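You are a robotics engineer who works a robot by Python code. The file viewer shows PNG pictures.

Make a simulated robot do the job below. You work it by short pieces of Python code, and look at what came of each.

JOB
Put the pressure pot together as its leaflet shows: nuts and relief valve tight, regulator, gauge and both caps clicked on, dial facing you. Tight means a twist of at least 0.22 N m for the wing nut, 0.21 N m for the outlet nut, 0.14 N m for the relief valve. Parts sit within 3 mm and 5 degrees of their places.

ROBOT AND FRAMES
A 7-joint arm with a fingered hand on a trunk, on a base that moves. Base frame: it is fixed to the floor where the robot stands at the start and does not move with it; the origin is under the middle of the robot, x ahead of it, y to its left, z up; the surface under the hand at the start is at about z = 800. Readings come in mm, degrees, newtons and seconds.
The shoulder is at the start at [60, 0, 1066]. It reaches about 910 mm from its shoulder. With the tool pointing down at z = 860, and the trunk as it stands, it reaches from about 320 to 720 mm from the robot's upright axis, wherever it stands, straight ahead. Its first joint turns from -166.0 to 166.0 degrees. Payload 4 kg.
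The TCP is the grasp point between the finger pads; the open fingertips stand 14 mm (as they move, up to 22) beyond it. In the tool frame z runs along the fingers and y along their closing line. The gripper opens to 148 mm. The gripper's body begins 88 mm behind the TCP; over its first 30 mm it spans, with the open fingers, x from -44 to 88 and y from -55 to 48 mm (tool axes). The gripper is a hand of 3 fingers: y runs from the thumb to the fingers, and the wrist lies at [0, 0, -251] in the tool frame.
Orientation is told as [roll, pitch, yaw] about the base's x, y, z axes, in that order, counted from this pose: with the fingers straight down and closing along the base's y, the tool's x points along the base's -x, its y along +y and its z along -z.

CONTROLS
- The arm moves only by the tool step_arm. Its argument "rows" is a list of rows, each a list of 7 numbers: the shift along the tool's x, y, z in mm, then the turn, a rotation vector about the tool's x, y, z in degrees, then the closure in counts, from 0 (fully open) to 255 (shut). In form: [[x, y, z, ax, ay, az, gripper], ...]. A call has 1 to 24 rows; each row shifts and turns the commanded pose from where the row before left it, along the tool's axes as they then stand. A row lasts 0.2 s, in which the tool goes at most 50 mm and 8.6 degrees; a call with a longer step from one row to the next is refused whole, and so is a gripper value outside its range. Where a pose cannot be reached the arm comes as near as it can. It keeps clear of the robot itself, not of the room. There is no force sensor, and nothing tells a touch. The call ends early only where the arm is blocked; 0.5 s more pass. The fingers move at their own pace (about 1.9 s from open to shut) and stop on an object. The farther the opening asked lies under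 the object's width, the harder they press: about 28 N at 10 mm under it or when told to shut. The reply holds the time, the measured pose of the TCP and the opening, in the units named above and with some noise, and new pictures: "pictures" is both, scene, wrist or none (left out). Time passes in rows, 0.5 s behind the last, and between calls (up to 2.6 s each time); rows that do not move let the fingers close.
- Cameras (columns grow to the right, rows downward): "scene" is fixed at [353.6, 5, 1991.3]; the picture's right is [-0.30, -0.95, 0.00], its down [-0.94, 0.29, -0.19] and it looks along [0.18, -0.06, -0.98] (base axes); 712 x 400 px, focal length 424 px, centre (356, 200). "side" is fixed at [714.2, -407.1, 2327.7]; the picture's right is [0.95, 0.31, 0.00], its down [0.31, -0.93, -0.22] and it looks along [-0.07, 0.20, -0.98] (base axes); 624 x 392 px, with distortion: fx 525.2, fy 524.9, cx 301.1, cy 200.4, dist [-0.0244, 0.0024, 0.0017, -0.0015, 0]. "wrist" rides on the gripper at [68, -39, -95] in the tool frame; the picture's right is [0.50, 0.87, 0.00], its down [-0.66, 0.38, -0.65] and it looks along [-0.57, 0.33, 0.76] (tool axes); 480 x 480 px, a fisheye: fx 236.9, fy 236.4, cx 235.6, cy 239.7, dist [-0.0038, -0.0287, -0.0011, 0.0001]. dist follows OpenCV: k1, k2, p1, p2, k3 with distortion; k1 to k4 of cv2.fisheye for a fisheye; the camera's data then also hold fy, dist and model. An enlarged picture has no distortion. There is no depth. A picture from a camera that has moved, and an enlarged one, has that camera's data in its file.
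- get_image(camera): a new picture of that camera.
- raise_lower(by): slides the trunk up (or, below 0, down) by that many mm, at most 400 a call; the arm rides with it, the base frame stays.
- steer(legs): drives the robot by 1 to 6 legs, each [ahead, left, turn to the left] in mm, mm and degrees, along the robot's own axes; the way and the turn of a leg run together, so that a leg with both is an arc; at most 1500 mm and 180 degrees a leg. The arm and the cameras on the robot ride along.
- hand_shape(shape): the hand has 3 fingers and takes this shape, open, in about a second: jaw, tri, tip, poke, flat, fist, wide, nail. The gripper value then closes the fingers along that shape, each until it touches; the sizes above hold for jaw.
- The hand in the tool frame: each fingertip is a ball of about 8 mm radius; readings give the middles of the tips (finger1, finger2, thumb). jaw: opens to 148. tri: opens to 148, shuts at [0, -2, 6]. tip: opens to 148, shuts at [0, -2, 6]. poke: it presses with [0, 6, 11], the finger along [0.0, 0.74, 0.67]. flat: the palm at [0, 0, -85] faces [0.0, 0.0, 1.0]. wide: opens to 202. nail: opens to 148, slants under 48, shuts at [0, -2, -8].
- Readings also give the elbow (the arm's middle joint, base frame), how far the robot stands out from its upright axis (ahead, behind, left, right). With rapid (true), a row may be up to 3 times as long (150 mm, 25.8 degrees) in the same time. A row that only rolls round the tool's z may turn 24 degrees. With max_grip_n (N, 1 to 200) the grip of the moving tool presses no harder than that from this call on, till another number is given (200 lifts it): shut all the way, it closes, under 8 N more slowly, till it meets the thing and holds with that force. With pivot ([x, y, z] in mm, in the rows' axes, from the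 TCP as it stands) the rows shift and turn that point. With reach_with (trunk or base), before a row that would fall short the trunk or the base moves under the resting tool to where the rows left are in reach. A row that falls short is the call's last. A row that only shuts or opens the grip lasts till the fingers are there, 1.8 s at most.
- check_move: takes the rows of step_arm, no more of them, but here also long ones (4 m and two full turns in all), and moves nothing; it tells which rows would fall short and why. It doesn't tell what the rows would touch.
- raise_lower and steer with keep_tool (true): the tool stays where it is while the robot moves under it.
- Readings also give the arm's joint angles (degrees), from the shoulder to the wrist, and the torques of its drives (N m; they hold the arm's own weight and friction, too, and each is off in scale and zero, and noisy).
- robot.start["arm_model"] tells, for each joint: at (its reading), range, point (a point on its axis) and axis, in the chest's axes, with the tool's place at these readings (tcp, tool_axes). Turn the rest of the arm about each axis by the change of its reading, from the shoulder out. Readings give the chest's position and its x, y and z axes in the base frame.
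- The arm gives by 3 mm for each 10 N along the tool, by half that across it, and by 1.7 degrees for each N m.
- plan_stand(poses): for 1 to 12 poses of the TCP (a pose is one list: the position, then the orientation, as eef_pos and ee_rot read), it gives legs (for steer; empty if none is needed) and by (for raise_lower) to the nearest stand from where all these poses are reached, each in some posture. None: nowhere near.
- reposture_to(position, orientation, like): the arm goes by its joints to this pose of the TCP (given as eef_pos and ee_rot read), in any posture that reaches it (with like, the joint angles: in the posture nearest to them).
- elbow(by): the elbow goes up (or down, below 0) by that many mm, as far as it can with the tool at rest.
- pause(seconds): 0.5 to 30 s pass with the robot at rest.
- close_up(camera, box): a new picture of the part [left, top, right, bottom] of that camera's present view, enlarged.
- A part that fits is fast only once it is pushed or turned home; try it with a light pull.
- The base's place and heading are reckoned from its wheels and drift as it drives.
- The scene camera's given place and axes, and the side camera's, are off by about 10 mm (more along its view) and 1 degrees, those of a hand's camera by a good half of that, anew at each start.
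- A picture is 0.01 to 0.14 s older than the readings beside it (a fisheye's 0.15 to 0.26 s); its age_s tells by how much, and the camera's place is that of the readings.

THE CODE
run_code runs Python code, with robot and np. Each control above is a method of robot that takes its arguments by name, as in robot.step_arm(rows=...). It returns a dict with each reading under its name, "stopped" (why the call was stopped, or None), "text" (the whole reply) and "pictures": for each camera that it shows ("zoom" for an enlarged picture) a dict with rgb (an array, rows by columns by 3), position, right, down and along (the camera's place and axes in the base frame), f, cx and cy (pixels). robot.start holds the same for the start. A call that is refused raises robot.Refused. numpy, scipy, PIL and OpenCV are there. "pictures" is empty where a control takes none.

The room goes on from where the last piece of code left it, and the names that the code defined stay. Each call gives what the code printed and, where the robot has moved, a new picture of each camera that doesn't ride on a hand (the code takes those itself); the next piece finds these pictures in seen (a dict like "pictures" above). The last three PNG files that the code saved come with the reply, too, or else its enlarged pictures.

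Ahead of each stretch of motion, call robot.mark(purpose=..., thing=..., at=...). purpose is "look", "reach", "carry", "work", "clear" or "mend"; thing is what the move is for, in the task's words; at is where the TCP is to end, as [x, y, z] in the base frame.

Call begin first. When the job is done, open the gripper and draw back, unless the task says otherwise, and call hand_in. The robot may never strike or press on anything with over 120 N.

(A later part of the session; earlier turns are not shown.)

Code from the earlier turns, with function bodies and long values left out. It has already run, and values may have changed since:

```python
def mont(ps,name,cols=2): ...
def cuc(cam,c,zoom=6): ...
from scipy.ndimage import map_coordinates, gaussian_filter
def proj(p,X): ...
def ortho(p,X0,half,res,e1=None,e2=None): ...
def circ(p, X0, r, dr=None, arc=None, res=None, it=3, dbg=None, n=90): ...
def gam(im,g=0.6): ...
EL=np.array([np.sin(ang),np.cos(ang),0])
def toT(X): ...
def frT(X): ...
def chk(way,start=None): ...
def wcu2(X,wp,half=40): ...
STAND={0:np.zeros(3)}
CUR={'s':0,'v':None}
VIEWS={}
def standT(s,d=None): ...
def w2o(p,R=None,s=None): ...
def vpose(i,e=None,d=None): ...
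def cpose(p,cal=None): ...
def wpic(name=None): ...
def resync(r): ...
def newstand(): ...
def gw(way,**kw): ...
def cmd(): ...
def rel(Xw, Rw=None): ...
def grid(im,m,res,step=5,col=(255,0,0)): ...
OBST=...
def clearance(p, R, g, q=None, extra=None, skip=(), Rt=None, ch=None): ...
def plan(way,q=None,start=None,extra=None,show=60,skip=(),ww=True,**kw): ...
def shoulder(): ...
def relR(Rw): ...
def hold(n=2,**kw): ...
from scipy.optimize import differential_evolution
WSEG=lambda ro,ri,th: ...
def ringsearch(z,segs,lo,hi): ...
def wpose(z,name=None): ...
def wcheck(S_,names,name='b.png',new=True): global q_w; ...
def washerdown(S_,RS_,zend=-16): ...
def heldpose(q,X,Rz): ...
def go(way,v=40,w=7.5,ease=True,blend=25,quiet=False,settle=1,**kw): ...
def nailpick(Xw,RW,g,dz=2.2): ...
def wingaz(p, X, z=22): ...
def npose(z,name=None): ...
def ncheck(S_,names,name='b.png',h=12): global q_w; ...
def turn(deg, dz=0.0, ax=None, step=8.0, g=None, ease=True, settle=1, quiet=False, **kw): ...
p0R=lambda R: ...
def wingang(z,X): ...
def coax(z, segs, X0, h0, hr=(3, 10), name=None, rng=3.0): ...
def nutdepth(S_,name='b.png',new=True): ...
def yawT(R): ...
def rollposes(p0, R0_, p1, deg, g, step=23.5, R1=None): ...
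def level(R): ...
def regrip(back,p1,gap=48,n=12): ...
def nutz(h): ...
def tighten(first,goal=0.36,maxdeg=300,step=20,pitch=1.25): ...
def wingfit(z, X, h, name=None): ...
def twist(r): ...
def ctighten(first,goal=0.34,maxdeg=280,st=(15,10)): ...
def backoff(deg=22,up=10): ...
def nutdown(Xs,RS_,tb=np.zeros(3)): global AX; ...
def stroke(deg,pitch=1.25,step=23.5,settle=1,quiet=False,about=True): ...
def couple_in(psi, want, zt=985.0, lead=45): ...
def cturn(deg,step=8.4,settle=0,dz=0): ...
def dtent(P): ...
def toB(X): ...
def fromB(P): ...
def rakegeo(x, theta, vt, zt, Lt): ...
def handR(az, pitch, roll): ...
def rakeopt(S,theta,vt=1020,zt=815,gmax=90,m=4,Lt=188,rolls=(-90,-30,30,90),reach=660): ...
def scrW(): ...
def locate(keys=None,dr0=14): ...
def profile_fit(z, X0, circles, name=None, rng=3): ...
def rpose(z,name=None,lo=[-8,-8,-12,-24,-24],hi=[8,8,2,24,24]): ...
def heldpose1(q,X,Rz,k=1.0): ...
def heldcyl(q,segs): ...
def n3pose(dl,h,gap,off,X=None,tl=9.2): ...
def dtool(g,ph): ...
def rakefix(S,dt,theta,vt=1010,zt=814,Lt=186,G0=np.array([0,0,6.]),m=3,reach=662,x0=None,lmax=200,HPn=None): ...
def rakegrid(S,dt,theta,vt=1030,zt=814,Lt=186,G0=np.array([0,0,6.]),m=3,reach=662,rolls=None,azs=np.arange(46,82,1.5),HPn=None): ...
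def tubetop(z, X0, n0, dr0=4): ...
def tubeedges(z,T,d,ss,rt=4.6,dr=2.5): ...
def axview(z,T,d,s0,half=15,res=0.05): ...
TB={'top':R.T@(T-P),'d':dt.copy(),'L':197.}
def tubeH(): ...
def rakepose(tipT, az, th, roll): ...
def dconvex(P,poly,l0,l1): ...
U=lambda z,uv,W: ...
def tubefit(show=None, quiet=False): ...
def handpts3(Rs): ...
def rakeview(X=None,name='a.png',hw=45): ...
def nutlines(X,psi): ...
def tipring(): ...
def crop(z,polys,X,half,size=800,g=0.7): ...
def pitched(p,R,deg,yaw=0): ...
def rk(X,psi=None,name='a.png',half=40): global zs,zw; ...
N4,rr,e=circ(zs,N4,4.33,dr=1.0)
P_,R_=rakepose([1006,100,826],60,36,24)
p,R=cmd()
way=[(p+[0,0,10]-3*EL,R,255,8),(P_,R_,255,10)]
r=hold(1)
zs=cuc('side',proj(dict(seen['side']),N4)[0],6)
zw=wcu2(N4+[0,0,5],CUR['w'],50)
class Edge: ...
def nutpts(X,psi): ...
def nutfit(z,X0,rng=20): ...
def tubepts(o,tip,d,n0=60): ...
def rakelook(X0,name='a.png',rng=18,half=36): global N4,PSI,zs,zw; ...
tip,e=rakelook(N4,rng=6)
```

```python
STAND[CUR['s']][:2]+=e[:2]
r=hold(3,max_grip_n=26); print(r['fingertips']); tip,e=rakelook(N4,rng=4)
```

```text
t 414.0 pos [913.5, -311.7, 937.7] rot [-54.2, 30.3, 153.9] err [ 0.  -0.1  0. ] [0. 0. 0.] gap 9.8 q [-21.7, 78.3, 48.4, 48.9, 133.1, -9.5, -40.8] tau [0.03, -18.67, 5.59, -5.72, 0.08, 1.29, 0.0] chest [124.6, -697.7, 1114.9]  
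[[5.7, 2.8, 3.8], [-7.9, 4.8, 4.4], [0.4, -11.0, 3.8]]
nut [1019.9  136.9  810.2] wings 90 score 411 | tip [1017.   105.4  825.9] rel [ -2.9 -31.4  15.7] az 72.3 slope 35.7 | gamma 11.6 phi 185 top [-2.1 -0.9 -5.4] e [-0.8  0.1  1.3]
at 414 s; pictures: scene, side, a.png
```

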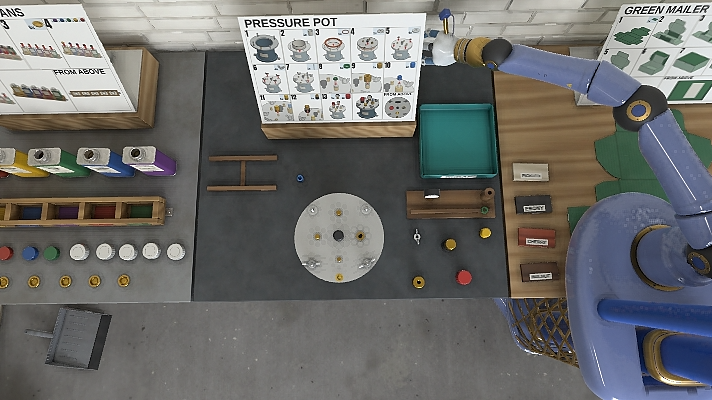

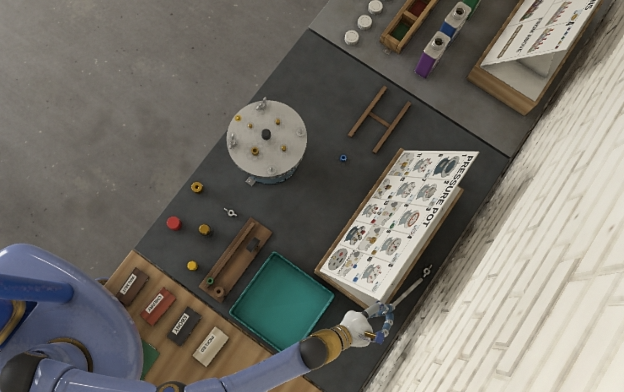

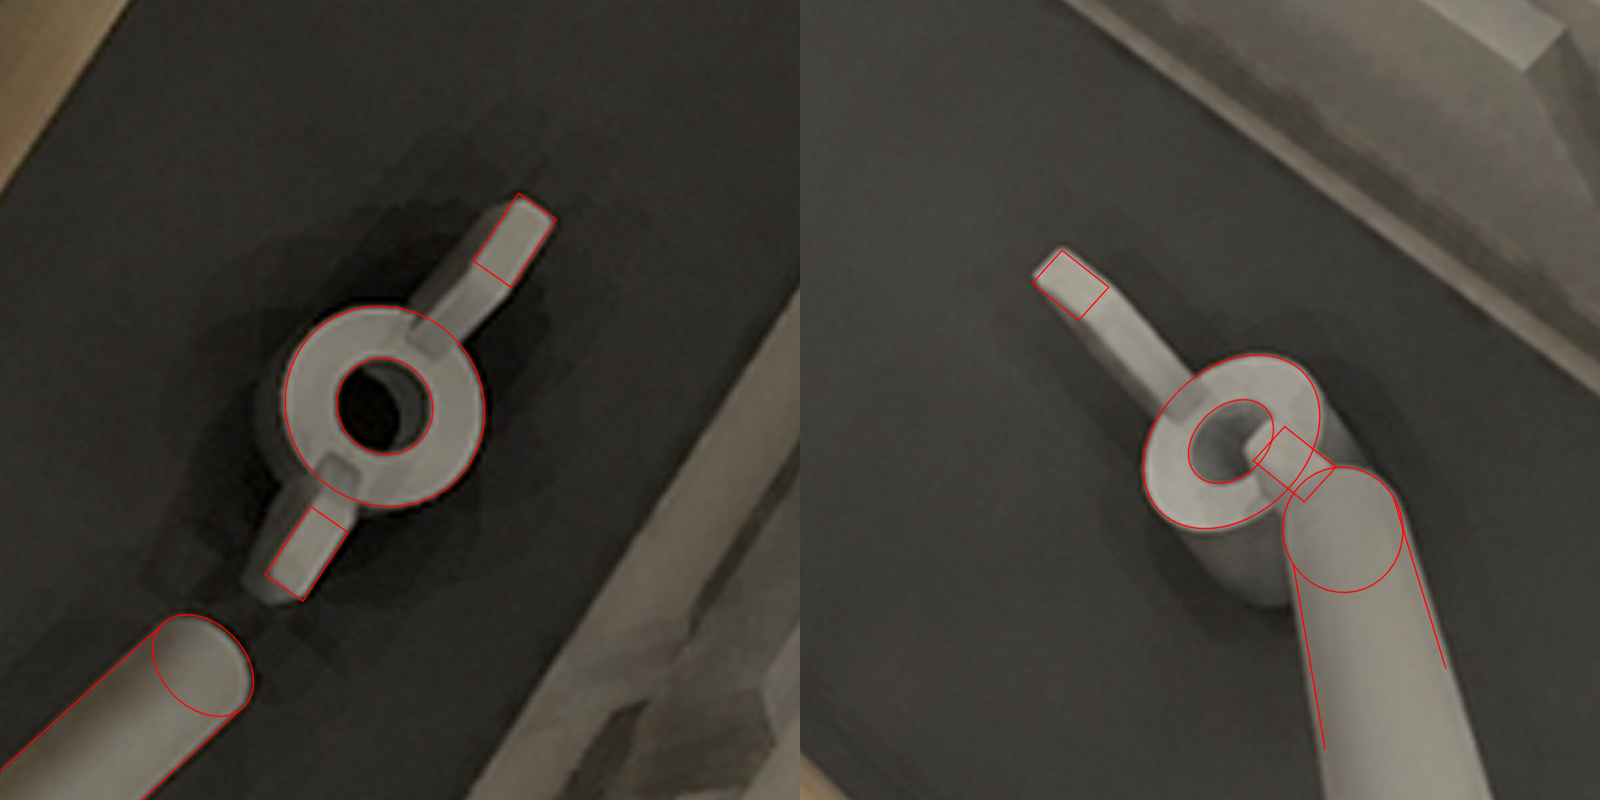

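```python
STAND[CUR['s']][:2]+=e[:2]; Sw=shoulder(); G0=TB['top']+TB['d']*(6-TB['top'][2])/TB['d'][2]; HP3=handpts3([7,9.3,11])
def rk2(tipT,taz,th,roll):
    P_,R_=rakepose(tipT,50,th,roll); dT=toT(R_@TB['d']); return rakepose(tipT,50+taz-np.degrees(np.arctan2(dT[1],dT[0])),th,roll)
def rinfo(P_,R_):
    X=toT(HP3[:,:3]@R_.T+P_); H=tubeH(); H=np.array([list(TB['top']+TB['d']*s_)+[7.8 if 33<s_<40 else 5] for s_ in np.arange(4,170,2.)]); Y=toT(H[:,:3]@R_.T+P_)
    return dict(reach=round(float(np.linalg.norm(P_-251*R_[:,2]-Sw)),1),hand=round(float(min((OBST[n](X)-HP3[:,3]).min() for n in('box','tent','wall','table','tray'))),1),tube=round(float(min((OBST[n](Y)-H[:,3]).min() for n in('box','tent','tray'))),1))
def contact_tip(N,taz,th,phi,over=3):
    a=np.radians(taz+phi); psi=np.arctan(np.tan(np.radians(th))/np.cos(np.radians(phi))); u=np.array([np.cos(a),np.sin(a),0]); t,z_=np.radians([th,taz]); d=np.array([np.cos(z_)*np.cos(t),np.sin(z_)*np.cos(t),-np.sin(t)])
    return toT(N)+9*u+5*(np.sin(psi)*u+[0,0,np.cos(psi)])+over*d,np.degrees(psi)
for phi in (-60,-40,0,55):
    for th in (35,38):
        best=[]
        for taz in range(58,80,2):
            for ro in (10,24,40):
                t_,psi=contact_tip(N4,taz,th,phi); i=rinfo(*rk2(t_,taz,th,ro))
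                if i['hand']>2 and i['tube']>1: best.append((i['reach'],taz,ro,i['hand'],i['tube'],t_.round().tolist(),round(psi)))
        print(phi,th,sorted(best)[:2])
```

```text
-60 35 [(642.8, 60, 24, 2.4, 1.4, [1034.0, 139.0, 811.0], 54), (644.7, 62, 24, 2.4, 4.2, [1034.0, 139.0, 811.0], 54)]
-60 38 [(648.0, 58, 10, 5.7, 3.6, [1034.0, 138.0, 811.0], 57), (649.5, 60, 10, 8.4, 6.2, [1034.0, 139.0, 811.0], 57)]
-40 35 [(646.6, 62, 24, 3.2, 3.3, [1033.0, 144.0, 812.0], 42), (648.9, 64, 24, 3.2, 6.1, [1032.0, 144.0, 812.0], 42)]
-40 38 [(651.6, 60, 10, 5.0, 5.5, [1033.0, 143.0, 812.0], 46), (653.6, 62, 10, 8.5, 8.0, [1033.0, 144.0, 812.0], 46)]
0 35 [(648.8, 64, 24, 3.6, 1.1, [1026.0, 150.0, 813.0], 35), (651.4, 66, 24, 3.6, 3.8, [1026.0, 150.0, 813.0], 35)]
0 38 [(653.9, 62, 10, 2.5, 3.1, [1027.0, 150.0, 812.0], 38), (656.0, 64, 10, 5.8, 5.5, [1026.0, 150.0, 812.0], 38)]
55 35 [(654.1, 72, 24, 2.7, 1.8, [1013.0, 149.0, 812.0], 51), (657.9, 72, 40, 11.4, 1.8, [1013.0, 149.0, 812.0], 51)]
55 38 [(657.6, 70, 10, 8.6, 2.2, [1013.0, 150.0, 811.0], 54), (659.9, 70, 24, 13.6, 2.2, [1013.0, 150.0, 811.0], 54)]
at 414 s; pictures: none, as the robot has not moved
```

```python
def rway(pts):
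    out=[]
    for t_,taz,th,ro,sp in pts:
        P_,R_=rk2(t_,taz,th,ro); print(np.round(t_,1),rinfo(P_,R_)); out.append((rel(P_),relR(R_),255,sp))
    return out
t0,psi=contact_tip(N4,64,37,-40,over=6); u=lambda a:np.array([np.cos(np.radians(a)),np.sin(np.radians(a)),0]); print(t0,psi)
ts=t0+2.5*u(35); te=ts+23*u(215)-[0,0,1]
way=rway([([1029,128,829],66,37,20,12),(ts+[0,0,12],64,37,20,10),(ts,64,37,20,5),(te,70,37,24,4)]); print(chk(way)[:80])
```

```text
[1033.44  146.27  810.15] 44.529065939729435
[1029  128  829] {'reach': 642.8, 'hand': 26.0, 'tube': 17.3}
[1035.5  147.7  822.2] {'reach': 658.8, 'hand': 16.0, 'tube': 17.0}
[1035.5  147.7  810.2] {'reach': 659.7, 'hand': 7.0, 'tube': 10.9}
[1016.6  134.5  809.2] {'reach': 648.5, 'hand': 7.8, 'tube': 3.2}
every row is in reach
fingertips at the last pose, as now bent (base frame): [[9
at 414 s; pictures: scene, side
```

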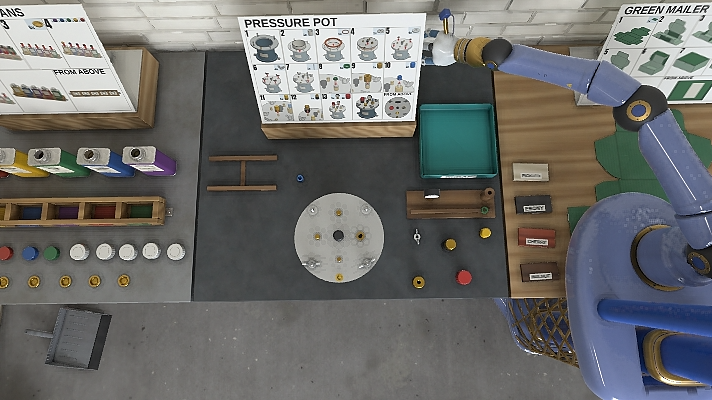

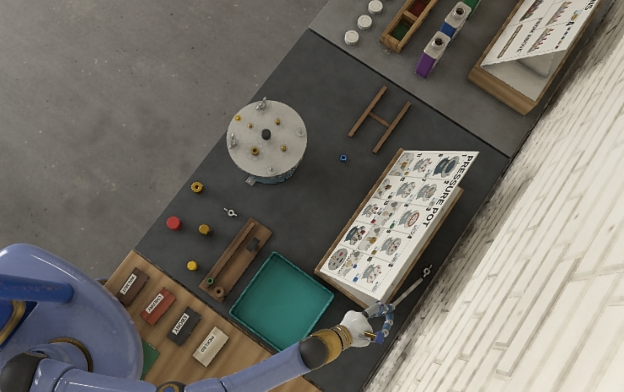

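```python
r=go(way[:3],v=10,w=3,blend=2,settle=2); print(r['fingertips']); tip,e=rakelook(N4,rng=5)
```

```text
t 416.7 pos [928.2, -260.5, 926.4] rot [-52.1, 33.4, 149.4] err [0.82 0.21 0.63] [0.12 0.01 0.21] gap 9.9 q [-38.1, 86.8, 41.2, 22.6, 133.5, -17.1, -35.5] tau [0.38, -19.92, 2.66, -6.62, 0.01, 1.32, -0.01] chest [124.6, -697.6, 1114.9]  
[[6.4, 2.9, 5.3], [-7.9, 4.8, 4.4], [0.4, -11.0, 3.8]]
nut [1019.3  136.7  810.2] wings 87 score 327 | tip [1035.5  148.6  811.5] rel [16.2 11.9  1.3] az 64.3 slope 36.6 | gamma 11.5 phi 187 top [-1.8 -0.9 -5.8] e [-1.  -0.3  0.6]
at 417 s; pictures: scene, side, a.png
```

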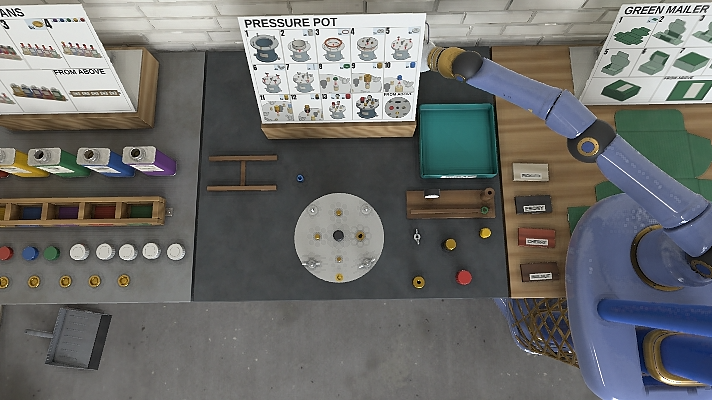

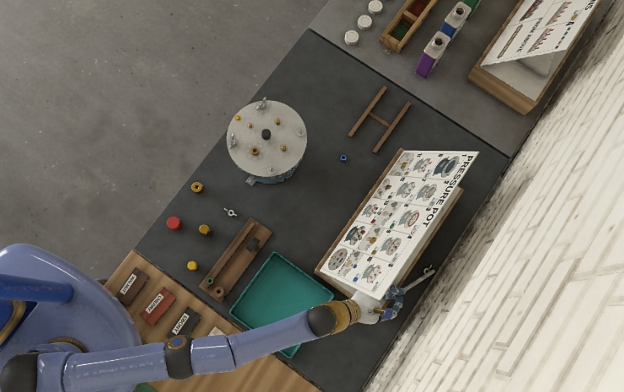

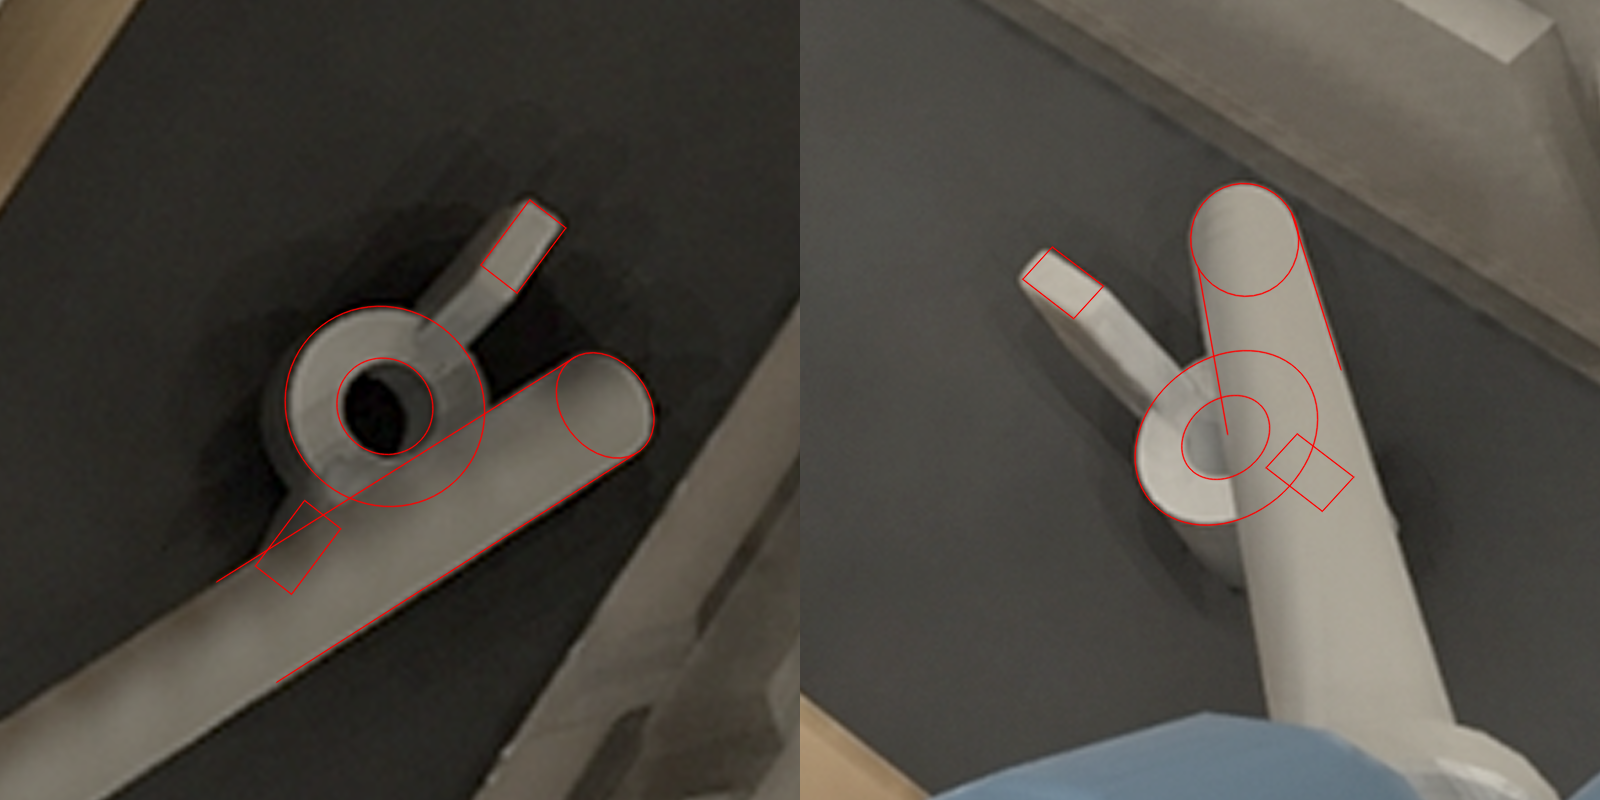

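```python
robot.mark(purpose='work',thing='wing nut behind the leaflet: rake it out with the dip tube',at=[float(x) for x in w2o(frT([880,-380,930]))])
ts=toT(tip)-[0,0,2.5]; te=ts+22*u(215)-[0,0,1]
way=rway([(ts,64.3,37,20,3),(te,70,37.5,24,4)])
r=go(way,v=4,w=2,blend=1,settle=2); print(r['fingertips']); tip,e=rakelook(N4+frT(10*u(215)),rng=14)
```

```text
[1035.5  148.6  809. ] {'reach': 661.6, 'hand': 5.8, 'tube': 10.8}
[1017.5  136.   808. ] {'reach': 652.6, 'hand': 8.4, 'tube': 4.1}
t 419.0 pos [920.3, -275.4, 924.7] rot [-51.6, 30.0, 152.5] err [0.7  0.44 0.21] [-0.16 -0.16  0.09] gap 10.2 q [-31.6, 83.6, 46.1, 32.8, 134.6, -16.4, -39.6] tau [0.4, -19.25, 3.95, -5.83, 0.04, 1.15, -0.03] chest [124.6, -697.6, 1114.9]  
[[5.5, 4.5, 4.8], [-8.4, 5.4, 3.2], [0.4, -11.0, 3.8]]
nut [1017.1  134.5  810.2] wings 88 score 290 | tip [1021.1  139.4  812.7] rel [4.  5.  2.5] az 69.2 slope 35.3 | gamma 10.4 phi 198 top [-2.6 -0.1 -5.3] e [-0.7 -0.5  0.8]
at 419 s; pictures: scene, side, a.png
```

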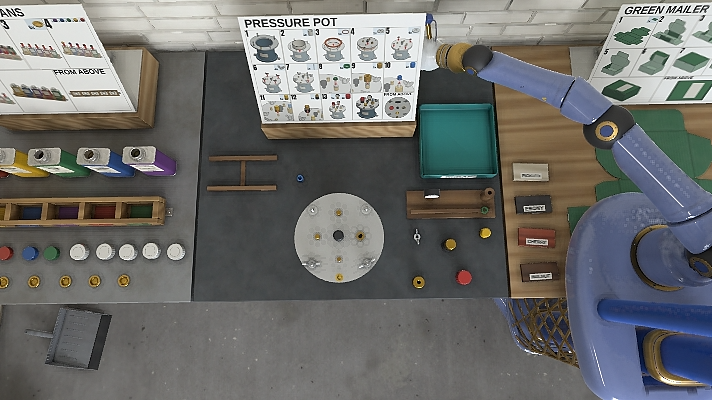

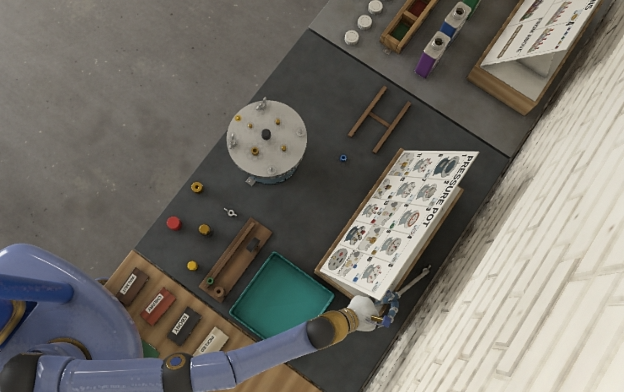

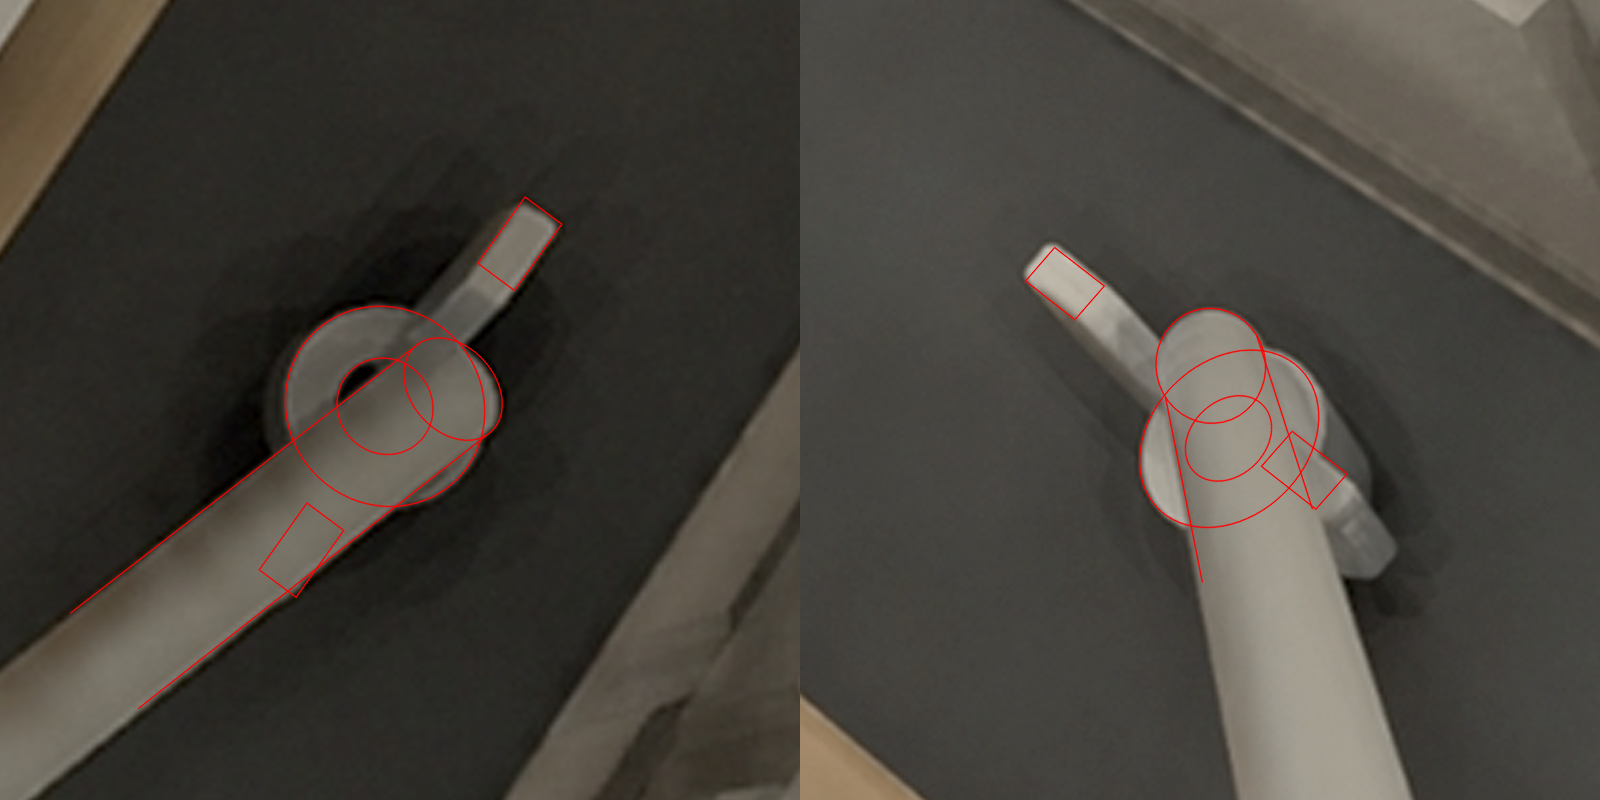

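```python
Sw=shoulder(); TBs=dict(TB); TB['d']=dtool(10.8,193); G0=TB['top']+TB['d']*(6-TB['top'][2])/TB['d'][2]
for th in (38,40,42):
    best=[]
    for taz in range(66,82,1):
        for ro in (5,15,24):
            t_,psi=contact_tip(N4,taz,th,68,over=7); t_=t_+2*u(taz+68); i=rinfo(*rk2(t_,taz,th,ro))
            if i['hand']>2 and i['tube']>1: best.append((i['reach'],taz,ro,i['hand'],i['tube'],t_.round().tolist(),round(psi)))
    print(th,sorted(best)[:3])
```

```text
38 [(667.2, 75, 5, 6.8, 2.4, [1006.0, 149.0, 808.0], 64), (668.2, 75, 15, 9.4, 2.4, [1006.0, 149.0, 808.0], 64), (669.9, 76, 5, 7.0, 3.8, [1006.0, 149.0, 808.0], 64)]
40 [(669.0, 73, 5, 13.1, 1.4, [1007.0, 149.0, 808.0], 66), (670.7, 73, 15, 13.5, 1.4, [1007.0, 149.0, 808.0], 66), (671.3, 74, 5, 13.8, 2.6, [1006.0, 149.0, 808.0], 66)]
42 [(674.4, 72, 5, 7.1, 1.8, [1007.0, 149.0, 807.0], 67), (676.4, 73, 5, 8.9, 3.0, [1006.0, 149.0, 807.0], 67), (676.6, 72, 15, 7.4, 1.8, [1007.0, 149.0, 807.0], 67)]
at 419 s; pictures: none, as the robot has not moved
```

```python
for phi in (70,76,82):
    best=[]
    for th in (34,35,36,37,38):
        for taz in range(70,82,1):
            for ro in (5,12,20,28):
                t_,psi=contact_tip(N4,taz,th,phi,over=5); t_=t_+0.7*u(taz+phi); i=rinfo(*rk2(t_,taz,th,ro))
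                if i['hand']>2 and i['tube']>0.8: best.append((i['reach'],th,taz,ro,i['hand'],i['tube'],t_.round(1).tolist(),round(psi)))
    print(phi,sorted(best)[:3])
```

```text
70 [(659.7, 36, 75, 5, 3.1, 1.2, [1006.5, 146.5, 809.4], 65), (660.0, 36, 75, 12, 3.3, 1.2, [1006.5, 146.5, 809.4], 65), (660.8, 35, 76, 20, 2.2, 1.9, [1006.3, 146.4, 809.5], 64)]
76 [(661.1, 37, 75, 5, 5.6, 1.0, [1005.5, 145.3, 808.7], 72), (661.2, 36, 76, 5, 2.6, 1.7, [1005.3, 145.2, 808.8], 72), (661.4, 36, 76, 12, 3.9, 1.7, [1005.3, 145.2, 808.8], 72)]
82 [(660.9, 35, 77, 20, 2.1, 1.6, [1004.4, 143.7, 808.3], 79), (662.2, 35, 77, 28, 4.4, 1.6, [1004.4, 143.7, 808.3], 79), (662.5, 37, 76, 5, 5.4, 1.6, [1004.5, 143.8, 808.1], 80)]
at 419 s; pictures: none, as the robot has not moved
```

```python
t_,psi=contact_tip(N4,75.5,36.5,72,over=5); ts=t_+0.7*u(147.5); cur=toT(tip)
way=rway([(cur+[0,0,7],69.5,36.5,22,5),(ts+[0,-1,10],75.5,36.5,15,7),(ts,75.5,36.5,15,4)]); print(chk(way)[:60])
r=go(way,v=6,w=3,blend=2,settle=2); print(r['fingertips']); tip,e=rakelook(N4,rng=5)
```

```text
[1021.1  139.4  819.7] {'reach': 654.6, 'hand': 18.0, 'tube': 10.3}
[1006.   145.   819.2] {'reach': 661.2, 'hand': 15.3, 'tube': 5.3}
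[1006.   146.   809.2] {'reach': 662.6, 'hand': 5.3, 'tube': 2.1}
every row is in reach
fingertips at the last pose, as now be
t 421.9 pos [923.5, -271.3, 924.5] rot [-49.4, 37.2, 165.3] err [ 0.75  0.91 -0.22] [-0.11 -0.19  0.08] gap 10.3 q [-34.4, 93.2, 72.9, 14.4, 134.6, -27.8, -79.0] tau [0.31, -19.95, 2.73, -2.53, 0.43, 1.09, 0.03] chest [124.6, -698.0, 1116.3]  
[[5.5, 4.5, 4.8], [-8.4, 5.4, 3.2], [0.4, -11.0, 3.8]]
nut [1017.7  135.1  810.2] wings 88 score 388 | tip [1006.   145.6  809.1] rel [-11.6  10.5  -1.1] az 75.7 slope 36.9 | gamma 11.2 phi 191 top [-1.4 -0.9 -6.6] e [-0.  -0.2  0.5]
at 422 s; pictures: scene, side, a.png
```

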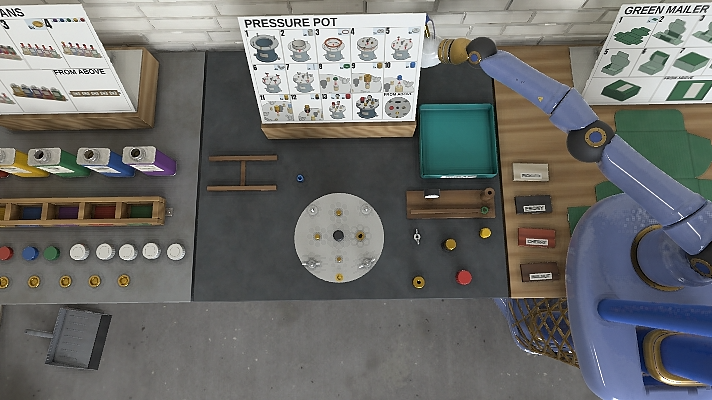

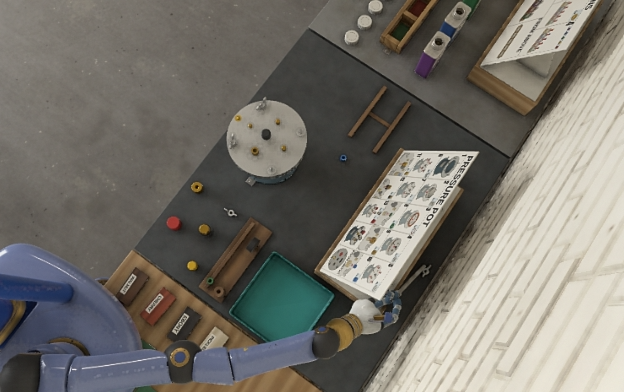

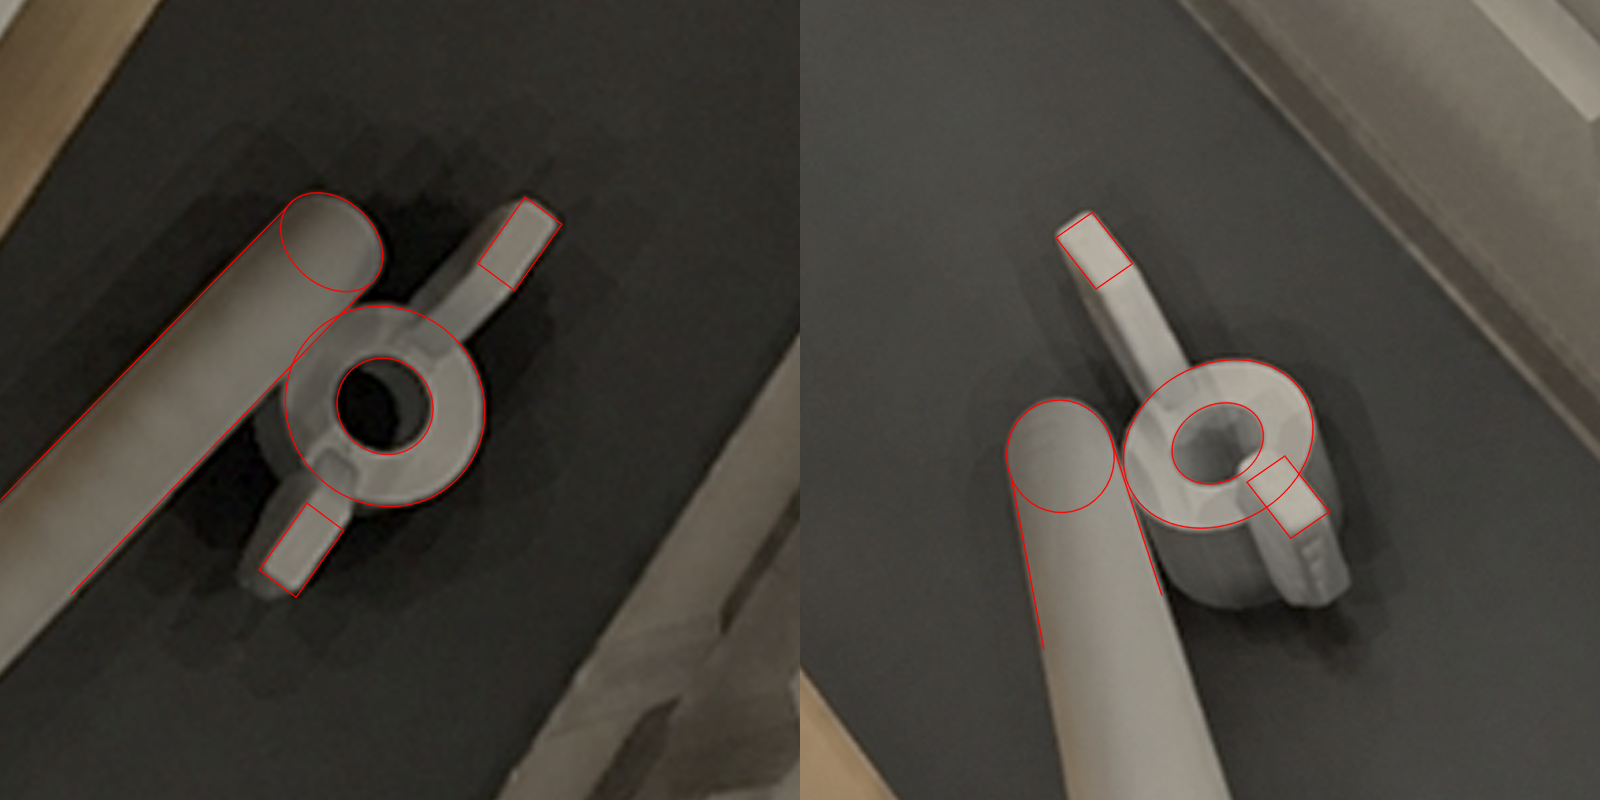

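```python
ts=toT(tip); te=ts+14*u(320)-[0,0,2]
way=rway([(te,72,37.5,17,3)])
r=go(way,v=3,w=2,blend=1,settle=2); print(r['fingertips']); tip,e=rakelook(N4+frT(6*u(320)),rng=12)
```

```text
[1016.8  136.6  807.1] {'reach': 657.8, 'hand': 5.7, 'tube': 6.5}
t 423.6 pos [922.5, -279.4, 925.4] rot [-49.1, 35.1, 160.8] err [-0.3 -1.5  1.3] [-0.24  0.04  0.48] gap 10.3 q [-30.8, 88.1, 58.2, 26.2, 134.9, -21.5, -60.5] tau [0.18, -19.5, 4.14, -4.75, 0.18, 1.23, -0.02] chest [124.6, -698.0, 1116.2]  
[[7.1, 2.8, 4.4], [-8.4, 5.4, 3.2], [0.4, -11.0, 3.8]]
nut [1026.   130.4  810.2] wings 95 score 390 | tip [1013.9  136.5  807.6] rel [-12.1   6.2  -2.6] az 73.2 slope 37.7 | gamma 11.6 phi 192 top [-1.4 -0.9 -6.4] e [0.5 1.6 0. ]
at 424 s; pictures: scene, side, a.png
```

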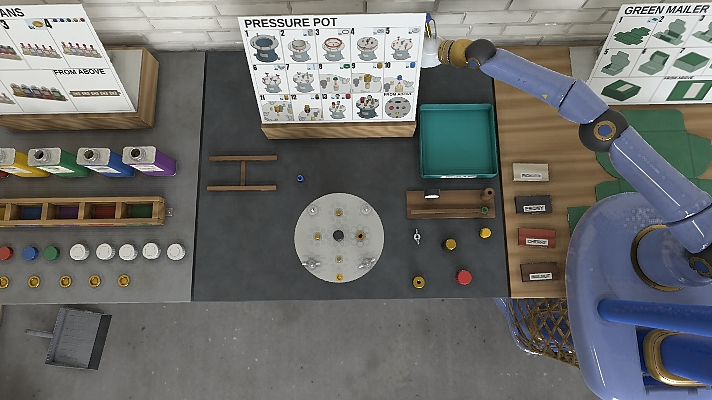

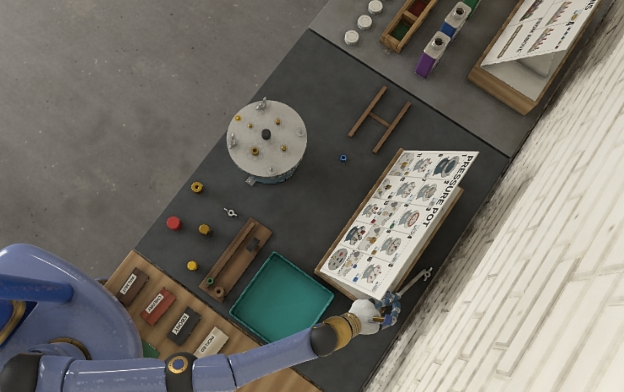

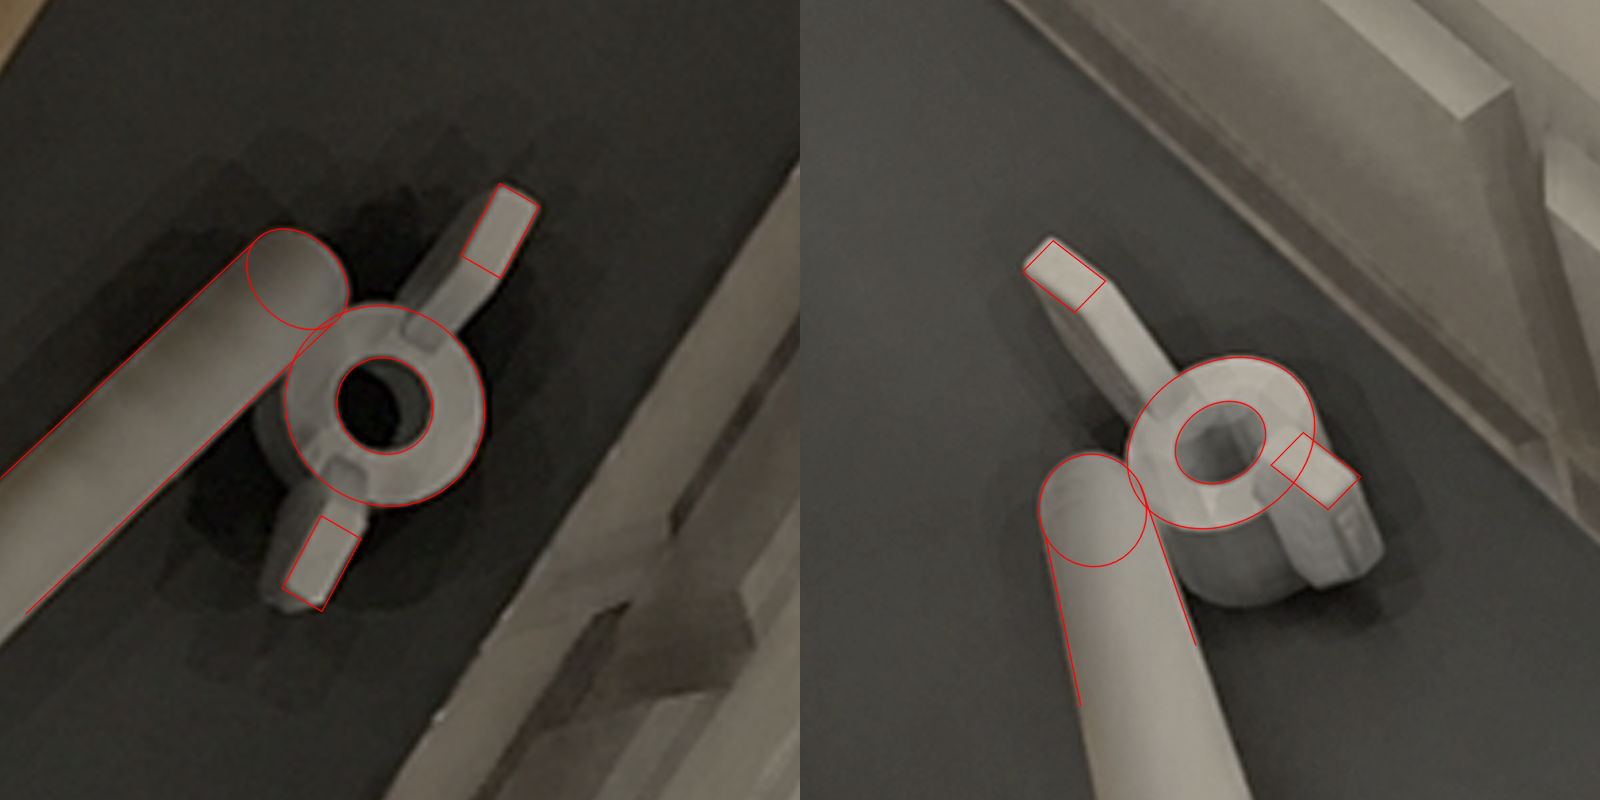

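```python
WPOLY=np.array([(6,0),(13.5,10),(21,10),(21,0),(9,-9),(6,-9)],float)
def sd_hub(Q):
    r_=np.hypot(Q[:,0],Q[:,1]); C=Q.copy(); k=np.minimum(1,9/np.maximum(r_,1e-9)); C[:,:2]*=k[:,None]; C[:,2]=np.clip(Q[:,2],-12,0); return C
_wa=WPOLY; _wb=np.roll(WPOLY,-1,0); _we=_wb-_wa
def sd_wing(Q):
    q=Q[:,[0,2]]; t=np.clip(((q[:,None]-_wa)*_we).sum(2)/(_we**2).sum(1),0,1); c=_wa+t[...,None]*_we; i=((c-q[:,None])**2).sum(2).argmin(1); c=c[np.arange(len(q)),i]
    ins=((_we[:,0]*(q[:,None]-_wa)[...,1]-_we[:,1]*(q[:,None]-_wa)[...,0])<0).all(1); c[ins]=q[ins]; return np.stack([c[:,0],np.clip(Q[:,1],-2,2),c[:,1]],1)
_ss=np.arange(5,45,0.5)
def tdir(az,th): a,t=np.radians([az,th]); return np.array([np.cos(a)*np.cos(t),np.sin(a)*np.cos(t),-np.sin(t)])
def contacts(n,psi,tp,d):
    Q=tp-_ss[:,None]*d-[n[0],n[1],810.2]; out=[]
    for k,(f,a) in enumerate(((sd_hub,0),(sd_wing,psi),(sd_wing,psi+180))):
        c,s=np.cos(np.radians(a)),np.sin(np.radians(a)); M=np.array([[c,-s,0],[s,c,0],[0,0,1]]); C=f(Q@M)@M.T; D=np.linalg.norm(C-Q,axis=1); i=D.argmin(); out.append((k,5-D[i],C[i],(C[i]-Q[i])/max(D[i],1e-6)))
    return out
def simpush(n,psi,path,mu=0.12,rho=8.5,step=0.5):
    # path: list of (tip,az,theta) in table coordinates; returns end state and the least contact angle from the upright
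    n=np.array(n[:2],float); log=[]; worst=90
    for (t0,a0,h0),(t1,a1,h1) in zip(path[:-1],path[1:]):
        t0,t1=np.array(t0,float),np.array(t1,float); m=max(1,int(np.linalg.norm(t1-t0)/step)); vp=(t1-t0)/m
        for f in np.arange(1,m+1)/m:
            tp=t0+(t1-t0)*f; d=tdir(a0+(a1-a0)*f,h0+(h1-h0)*f); mv=np.zeros(3); F=np.zeros(2); Vv=0
            for it in range(6):
                cs=[c for c in contacts(n,psi,tp,d) if c[1]>0.01]
                if not cs: break
                for k,pen,C,N_ in cs:
                    nh=np.hypot(N_[0],N_[1]); 
                    if nh<0.3: worst=min(worst,np.degrees(np.arcsin(nh))); continue
                    e=N_[:2]/nh; t=np.array([-e[1],e[0]]); slip=vp[:2]@t; g=e+t*mu*np.tanh(slip/step*6); w=(C[0]*g[1]-C[1]*g[0])/rho**2; lam=0.8*pen/nh/((g+w*np.array([-C[1],C[0]]))@e)
                    n+=lam*g; psi+=np.degrees(lam*w); F+=lam*g; Vv+=lam*(-N_[2])/nh; mv[k]+=lam
            if mv.sum()>0.05: worst=min(worst,np.degrees(np.arctan2(np.linalg.norm(F)+0*mv.sum(),Vv)) if mv[0]>0.5*mv.sum() else 90)
            log.append((n[0],n[1],psi,*(tp[:2]-n),*mv))
    return n,psi,worst,np.array(log)
n_,ps_,wo,lg_=simpush([1017.7,135.1],88,[([1006,145.6,809.1],75.7,36.9),([1013.9,136.5,807.6],73.2,37.7)]); print(n_,ps_,wo)
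n_,ps_,wo,lg_=simpush([1019.9,136.8],90,[([1035.5,148.6,811.5],64.3,36.6),([1035.5,148.6,809],64.3,37),([1017.5,136,808],70,37.5)]); print(n_,ps_,wo); print(lg_[::4].round(2))
```

```text
[1026.63  131.04] 96.33449623992102 68.2154621194079
[1002.1   129.42] 74.56538027289928 45.90254213951525
[[1019.9   136.8    90.     15.6    11.8     0.      0.      0.  ]
 [1019.9   136.8    90.     15.6    11.8     0.      0.      0.  ]
 [1019.61  136.64   89.77   14.21   10.79    0.33    0.      0.  ]
 [1017.82  135.63   88.31   14.33   10.63    0.51    0.      0.  ]
 [1016.03  134.66   86.8    14.45   10.43    0.51    0.      0.  ]
 [1014.23  133.73   85.25   14.58   10.18    0.5     0.      0.  ]
 [1012.41  132.89   83.64   14.72    9.85    0.5     0.      0.  ]
 [1010.59  132.11   82.03   14.86    9.46    0.49    0.      0.  ]
 [1008.78  131.38   80.42   15.      9.02    0.48    0.      0.  ]
 [1006.98  130.72   78.82   15.13    8.5     0.47    0.      0.  ]
 [1005.18  130.16   77.25   15.25    7.89    0.46    0.      0.  ]
 [1003.41  129.7    75.7    15.34    7.18    0.45    0.      0.  ]]
at 424 s; pictures: none, as the robot has not moved
```

```python
zw2=wcu2(frT([1052,120,815]),CUR['w'],55); zs2=cuc('side',proj(dict(seen['side']),frT([1052,120,815]))[0],6)
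ims=[]
for vv in (1050,1056,1062):
    row=[]
    for z_ in (zs2,zw2):
        im,back,m=ortho(z_,frT([vv,120,825]),45,0.15,-EL,np.array([0,0,-1.])); row.append(grid(gam(im,0.9),m,0.15))
    ims+=row
mont([ims[i] for i in (0,2,4,1,3,5)],'a.png',3)
```

```text
at 424 s; pictures: a.png
```

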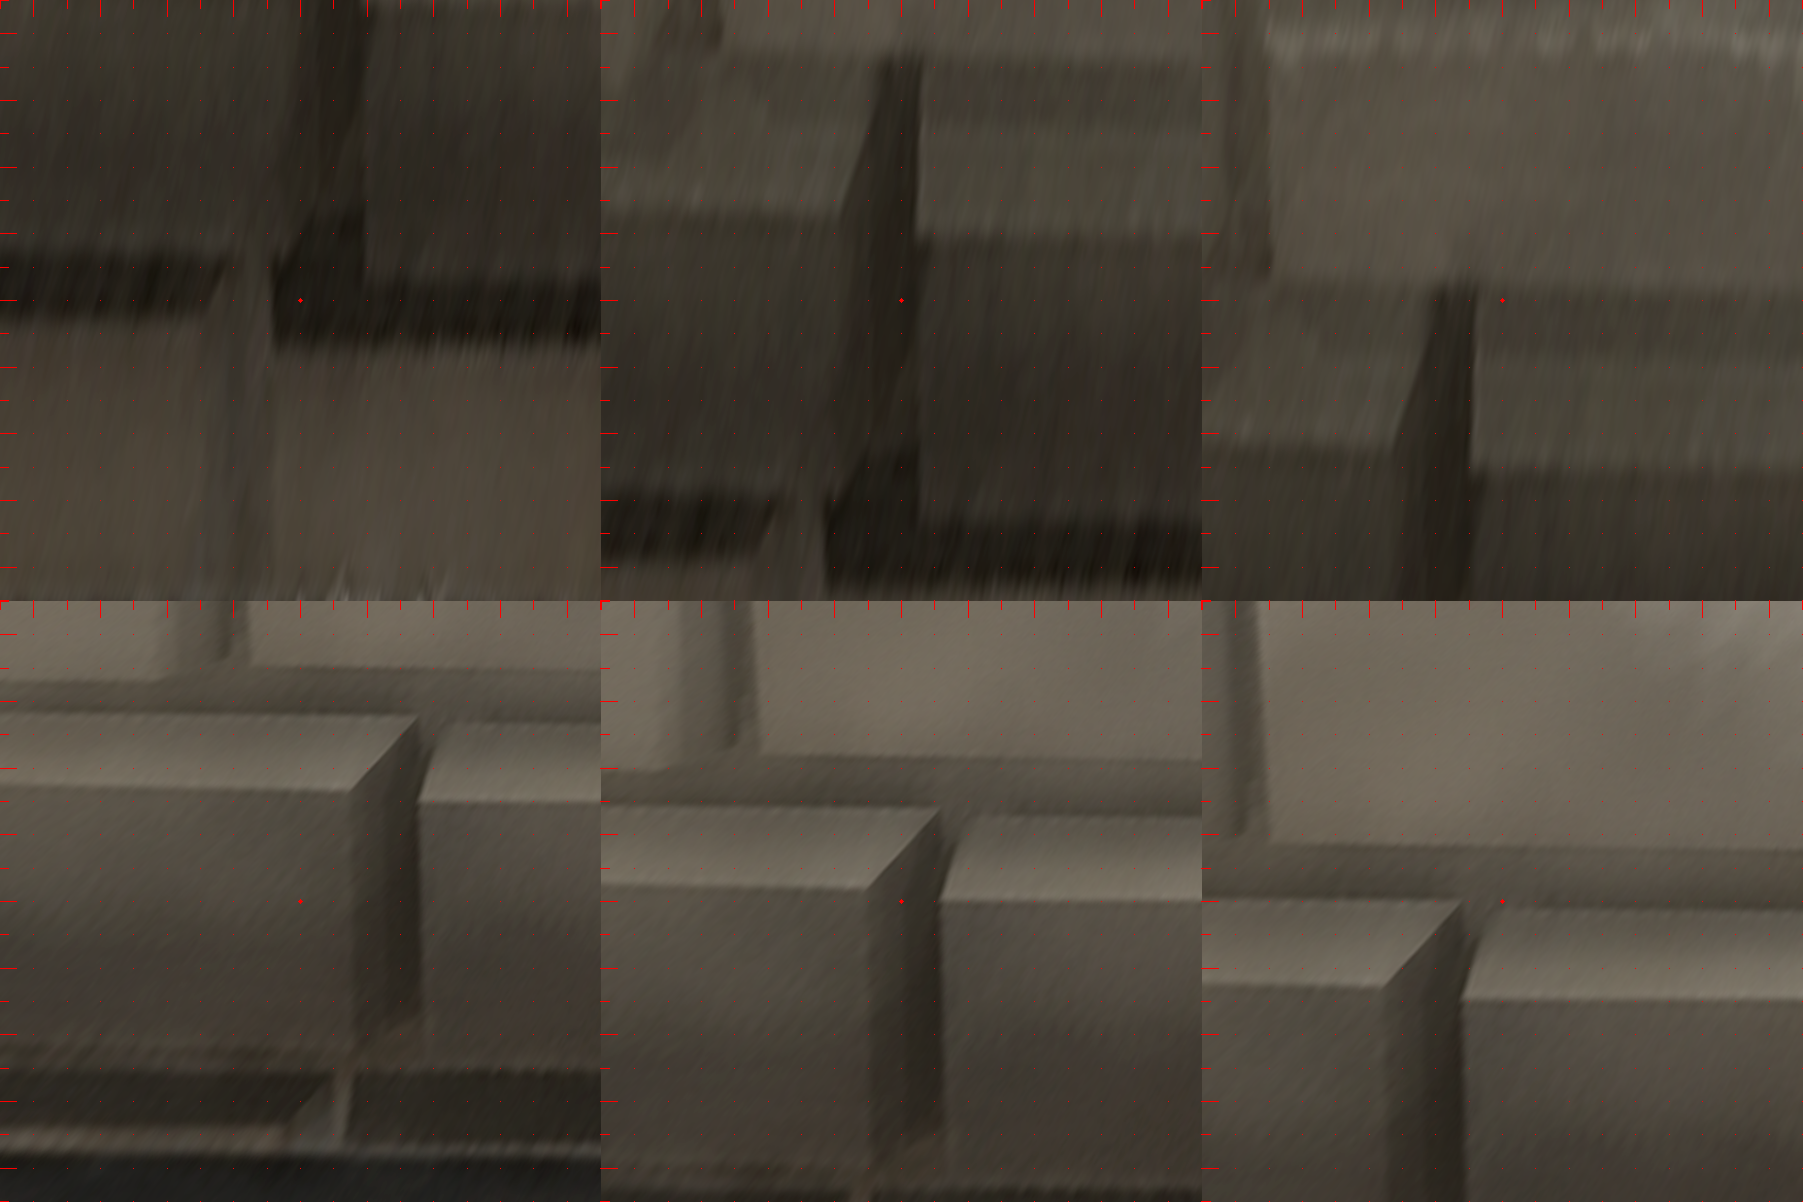

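```python
OBST['wall']=lambda P:1058-P[:,0]
def bestpose(t_,th,azs=range(56,90),ros=(10,20),hand=3,tube=1.5):
    best=None
    for taz in azs:
        for ro in ros:
            i=rinfo(*rk2(t_,taz,th,ro))
            if i['hand']>hand and i['tube']>tube and (best is None or i['reach']<best[0]): best=(i['reach'],taz,ro,i['hand'],i['tube'])
    return best
cur=toT(tip); n0=toT(N4)
for th,phi,taz in ((39,57,66),(40,55,66),(41,55,65),(38,60,66)):
    t_,psi=contact_tip(N4,taz,th,phi,over=7); ts=t_+2.0*u(taz+phi+25); print(th,phi,ts.round(1),round(psi),rinfo(*rk2(ts,taz,th,15)))
    for be in (298,305,312):
        te=ts+18*u(be)-[0,0,0.5]; n_,ps_,wo,lg_=simpush(n0,PSI,[(cur,73.2,37.7),(ts,taz,th),(te,taz-2,th+1)]); print('   ',be,n_.round(1),round(ps_),round(wo),lg_[-1,3:].round(2),rinfo(*rk2(te,taz-2,th+1,15)))
```

```text
39 57 [1019.3  147.4  808.6] 56 {'reach': 659.9, 'hand': 6.4, 'tube': 1.8}
    298 [1035.9  118.2] 104 63 [-8.15 13.29  0.47  0.    0.  ] {'reach': 655.8, 'hand': 14.5, 'tube': 7.6}
    305 [1036.4  118. ] 96 59 [-6.77 14.65  0.49  0.01  0.  ] {'reach': 657.9, 'hand': 14.5, 'tube': 9.3}
    312 [1037.   118.5] 85 59 [-5.64 15.56  0.5   0.    0.  ] {'reach': 660.1, 'hand': 14.5, 'tube': 10.8}
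40 55 [1019.7  147.6  808.5] 56 {'reach': 664.3, 'hand': 3.8, 'tube': 3.5}
    298 [1035.9  118. ] 101 61 [-7.69 13.74  0.48  0.    0.  ] {'reach': 660.4, 'hand': 15.0, 'tube': 9.4}
    305 [1036.3  117.9] 93 59 [-6.27 15.01  0.49  0.01  0.  ] {'reach': 662.5, 'hand': 14.7, 'tube': 11.0}
    312 [1036.9  118.4] 82 58 [-5.13 15.86  0.5   0.    0.  ] {'reach': 664.7, 'hand': 14.3, 'tube': 12.6}
41 55 [1020.   147.7  808.4] 57 {'reach': 667.5, 'hand': -0.2, 'tube': 3.5}
    298 [1035.8  117.9] 100 63 [-7.38 13.95  0.48  0.    0.  ] {'reach': 664.0, 'hand': 9.9, 'tube': 9.5}
    305 [1036.3  117.8] 92 60 [-5.96 15.15  0.5   0.    0.  ] {'reach': 666.2, 'hand': 9.7, 'tube': 11.2}
    312 [1036.8  118.3] 80 58 [-4.77 15.99  0.49  0.    0.  ] {'reach': 668.3, 'hand': 9.4, 'tube': 12.7}
38 60 [1018.7  147.1  808.6] 57 {'reach': 655.4, 'hand': 7.7, 'tube': -0.1}
    298 [1036.2  118.9] 106 64 [-9.08 12.25  0.46  0.    0.  ] {'reach': 651.1, 'hand': 10.9, 'tube': 5.7}
    305 [1036.5  118.2] 100 60 [-7.44 14.11  0.48  0.01  0.  ] {'reach': 653.2, 'hand': 10.9, 'tube': 7.3}
    312 [1037.1  118.6] 90 60 [-6.33 15.12  0.5   0.    0.  ] {'reach': 655.4, 'hand': 10.9, 'tube': 8.8}
at 424 s; pictures: none, as the robot has not moved
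```

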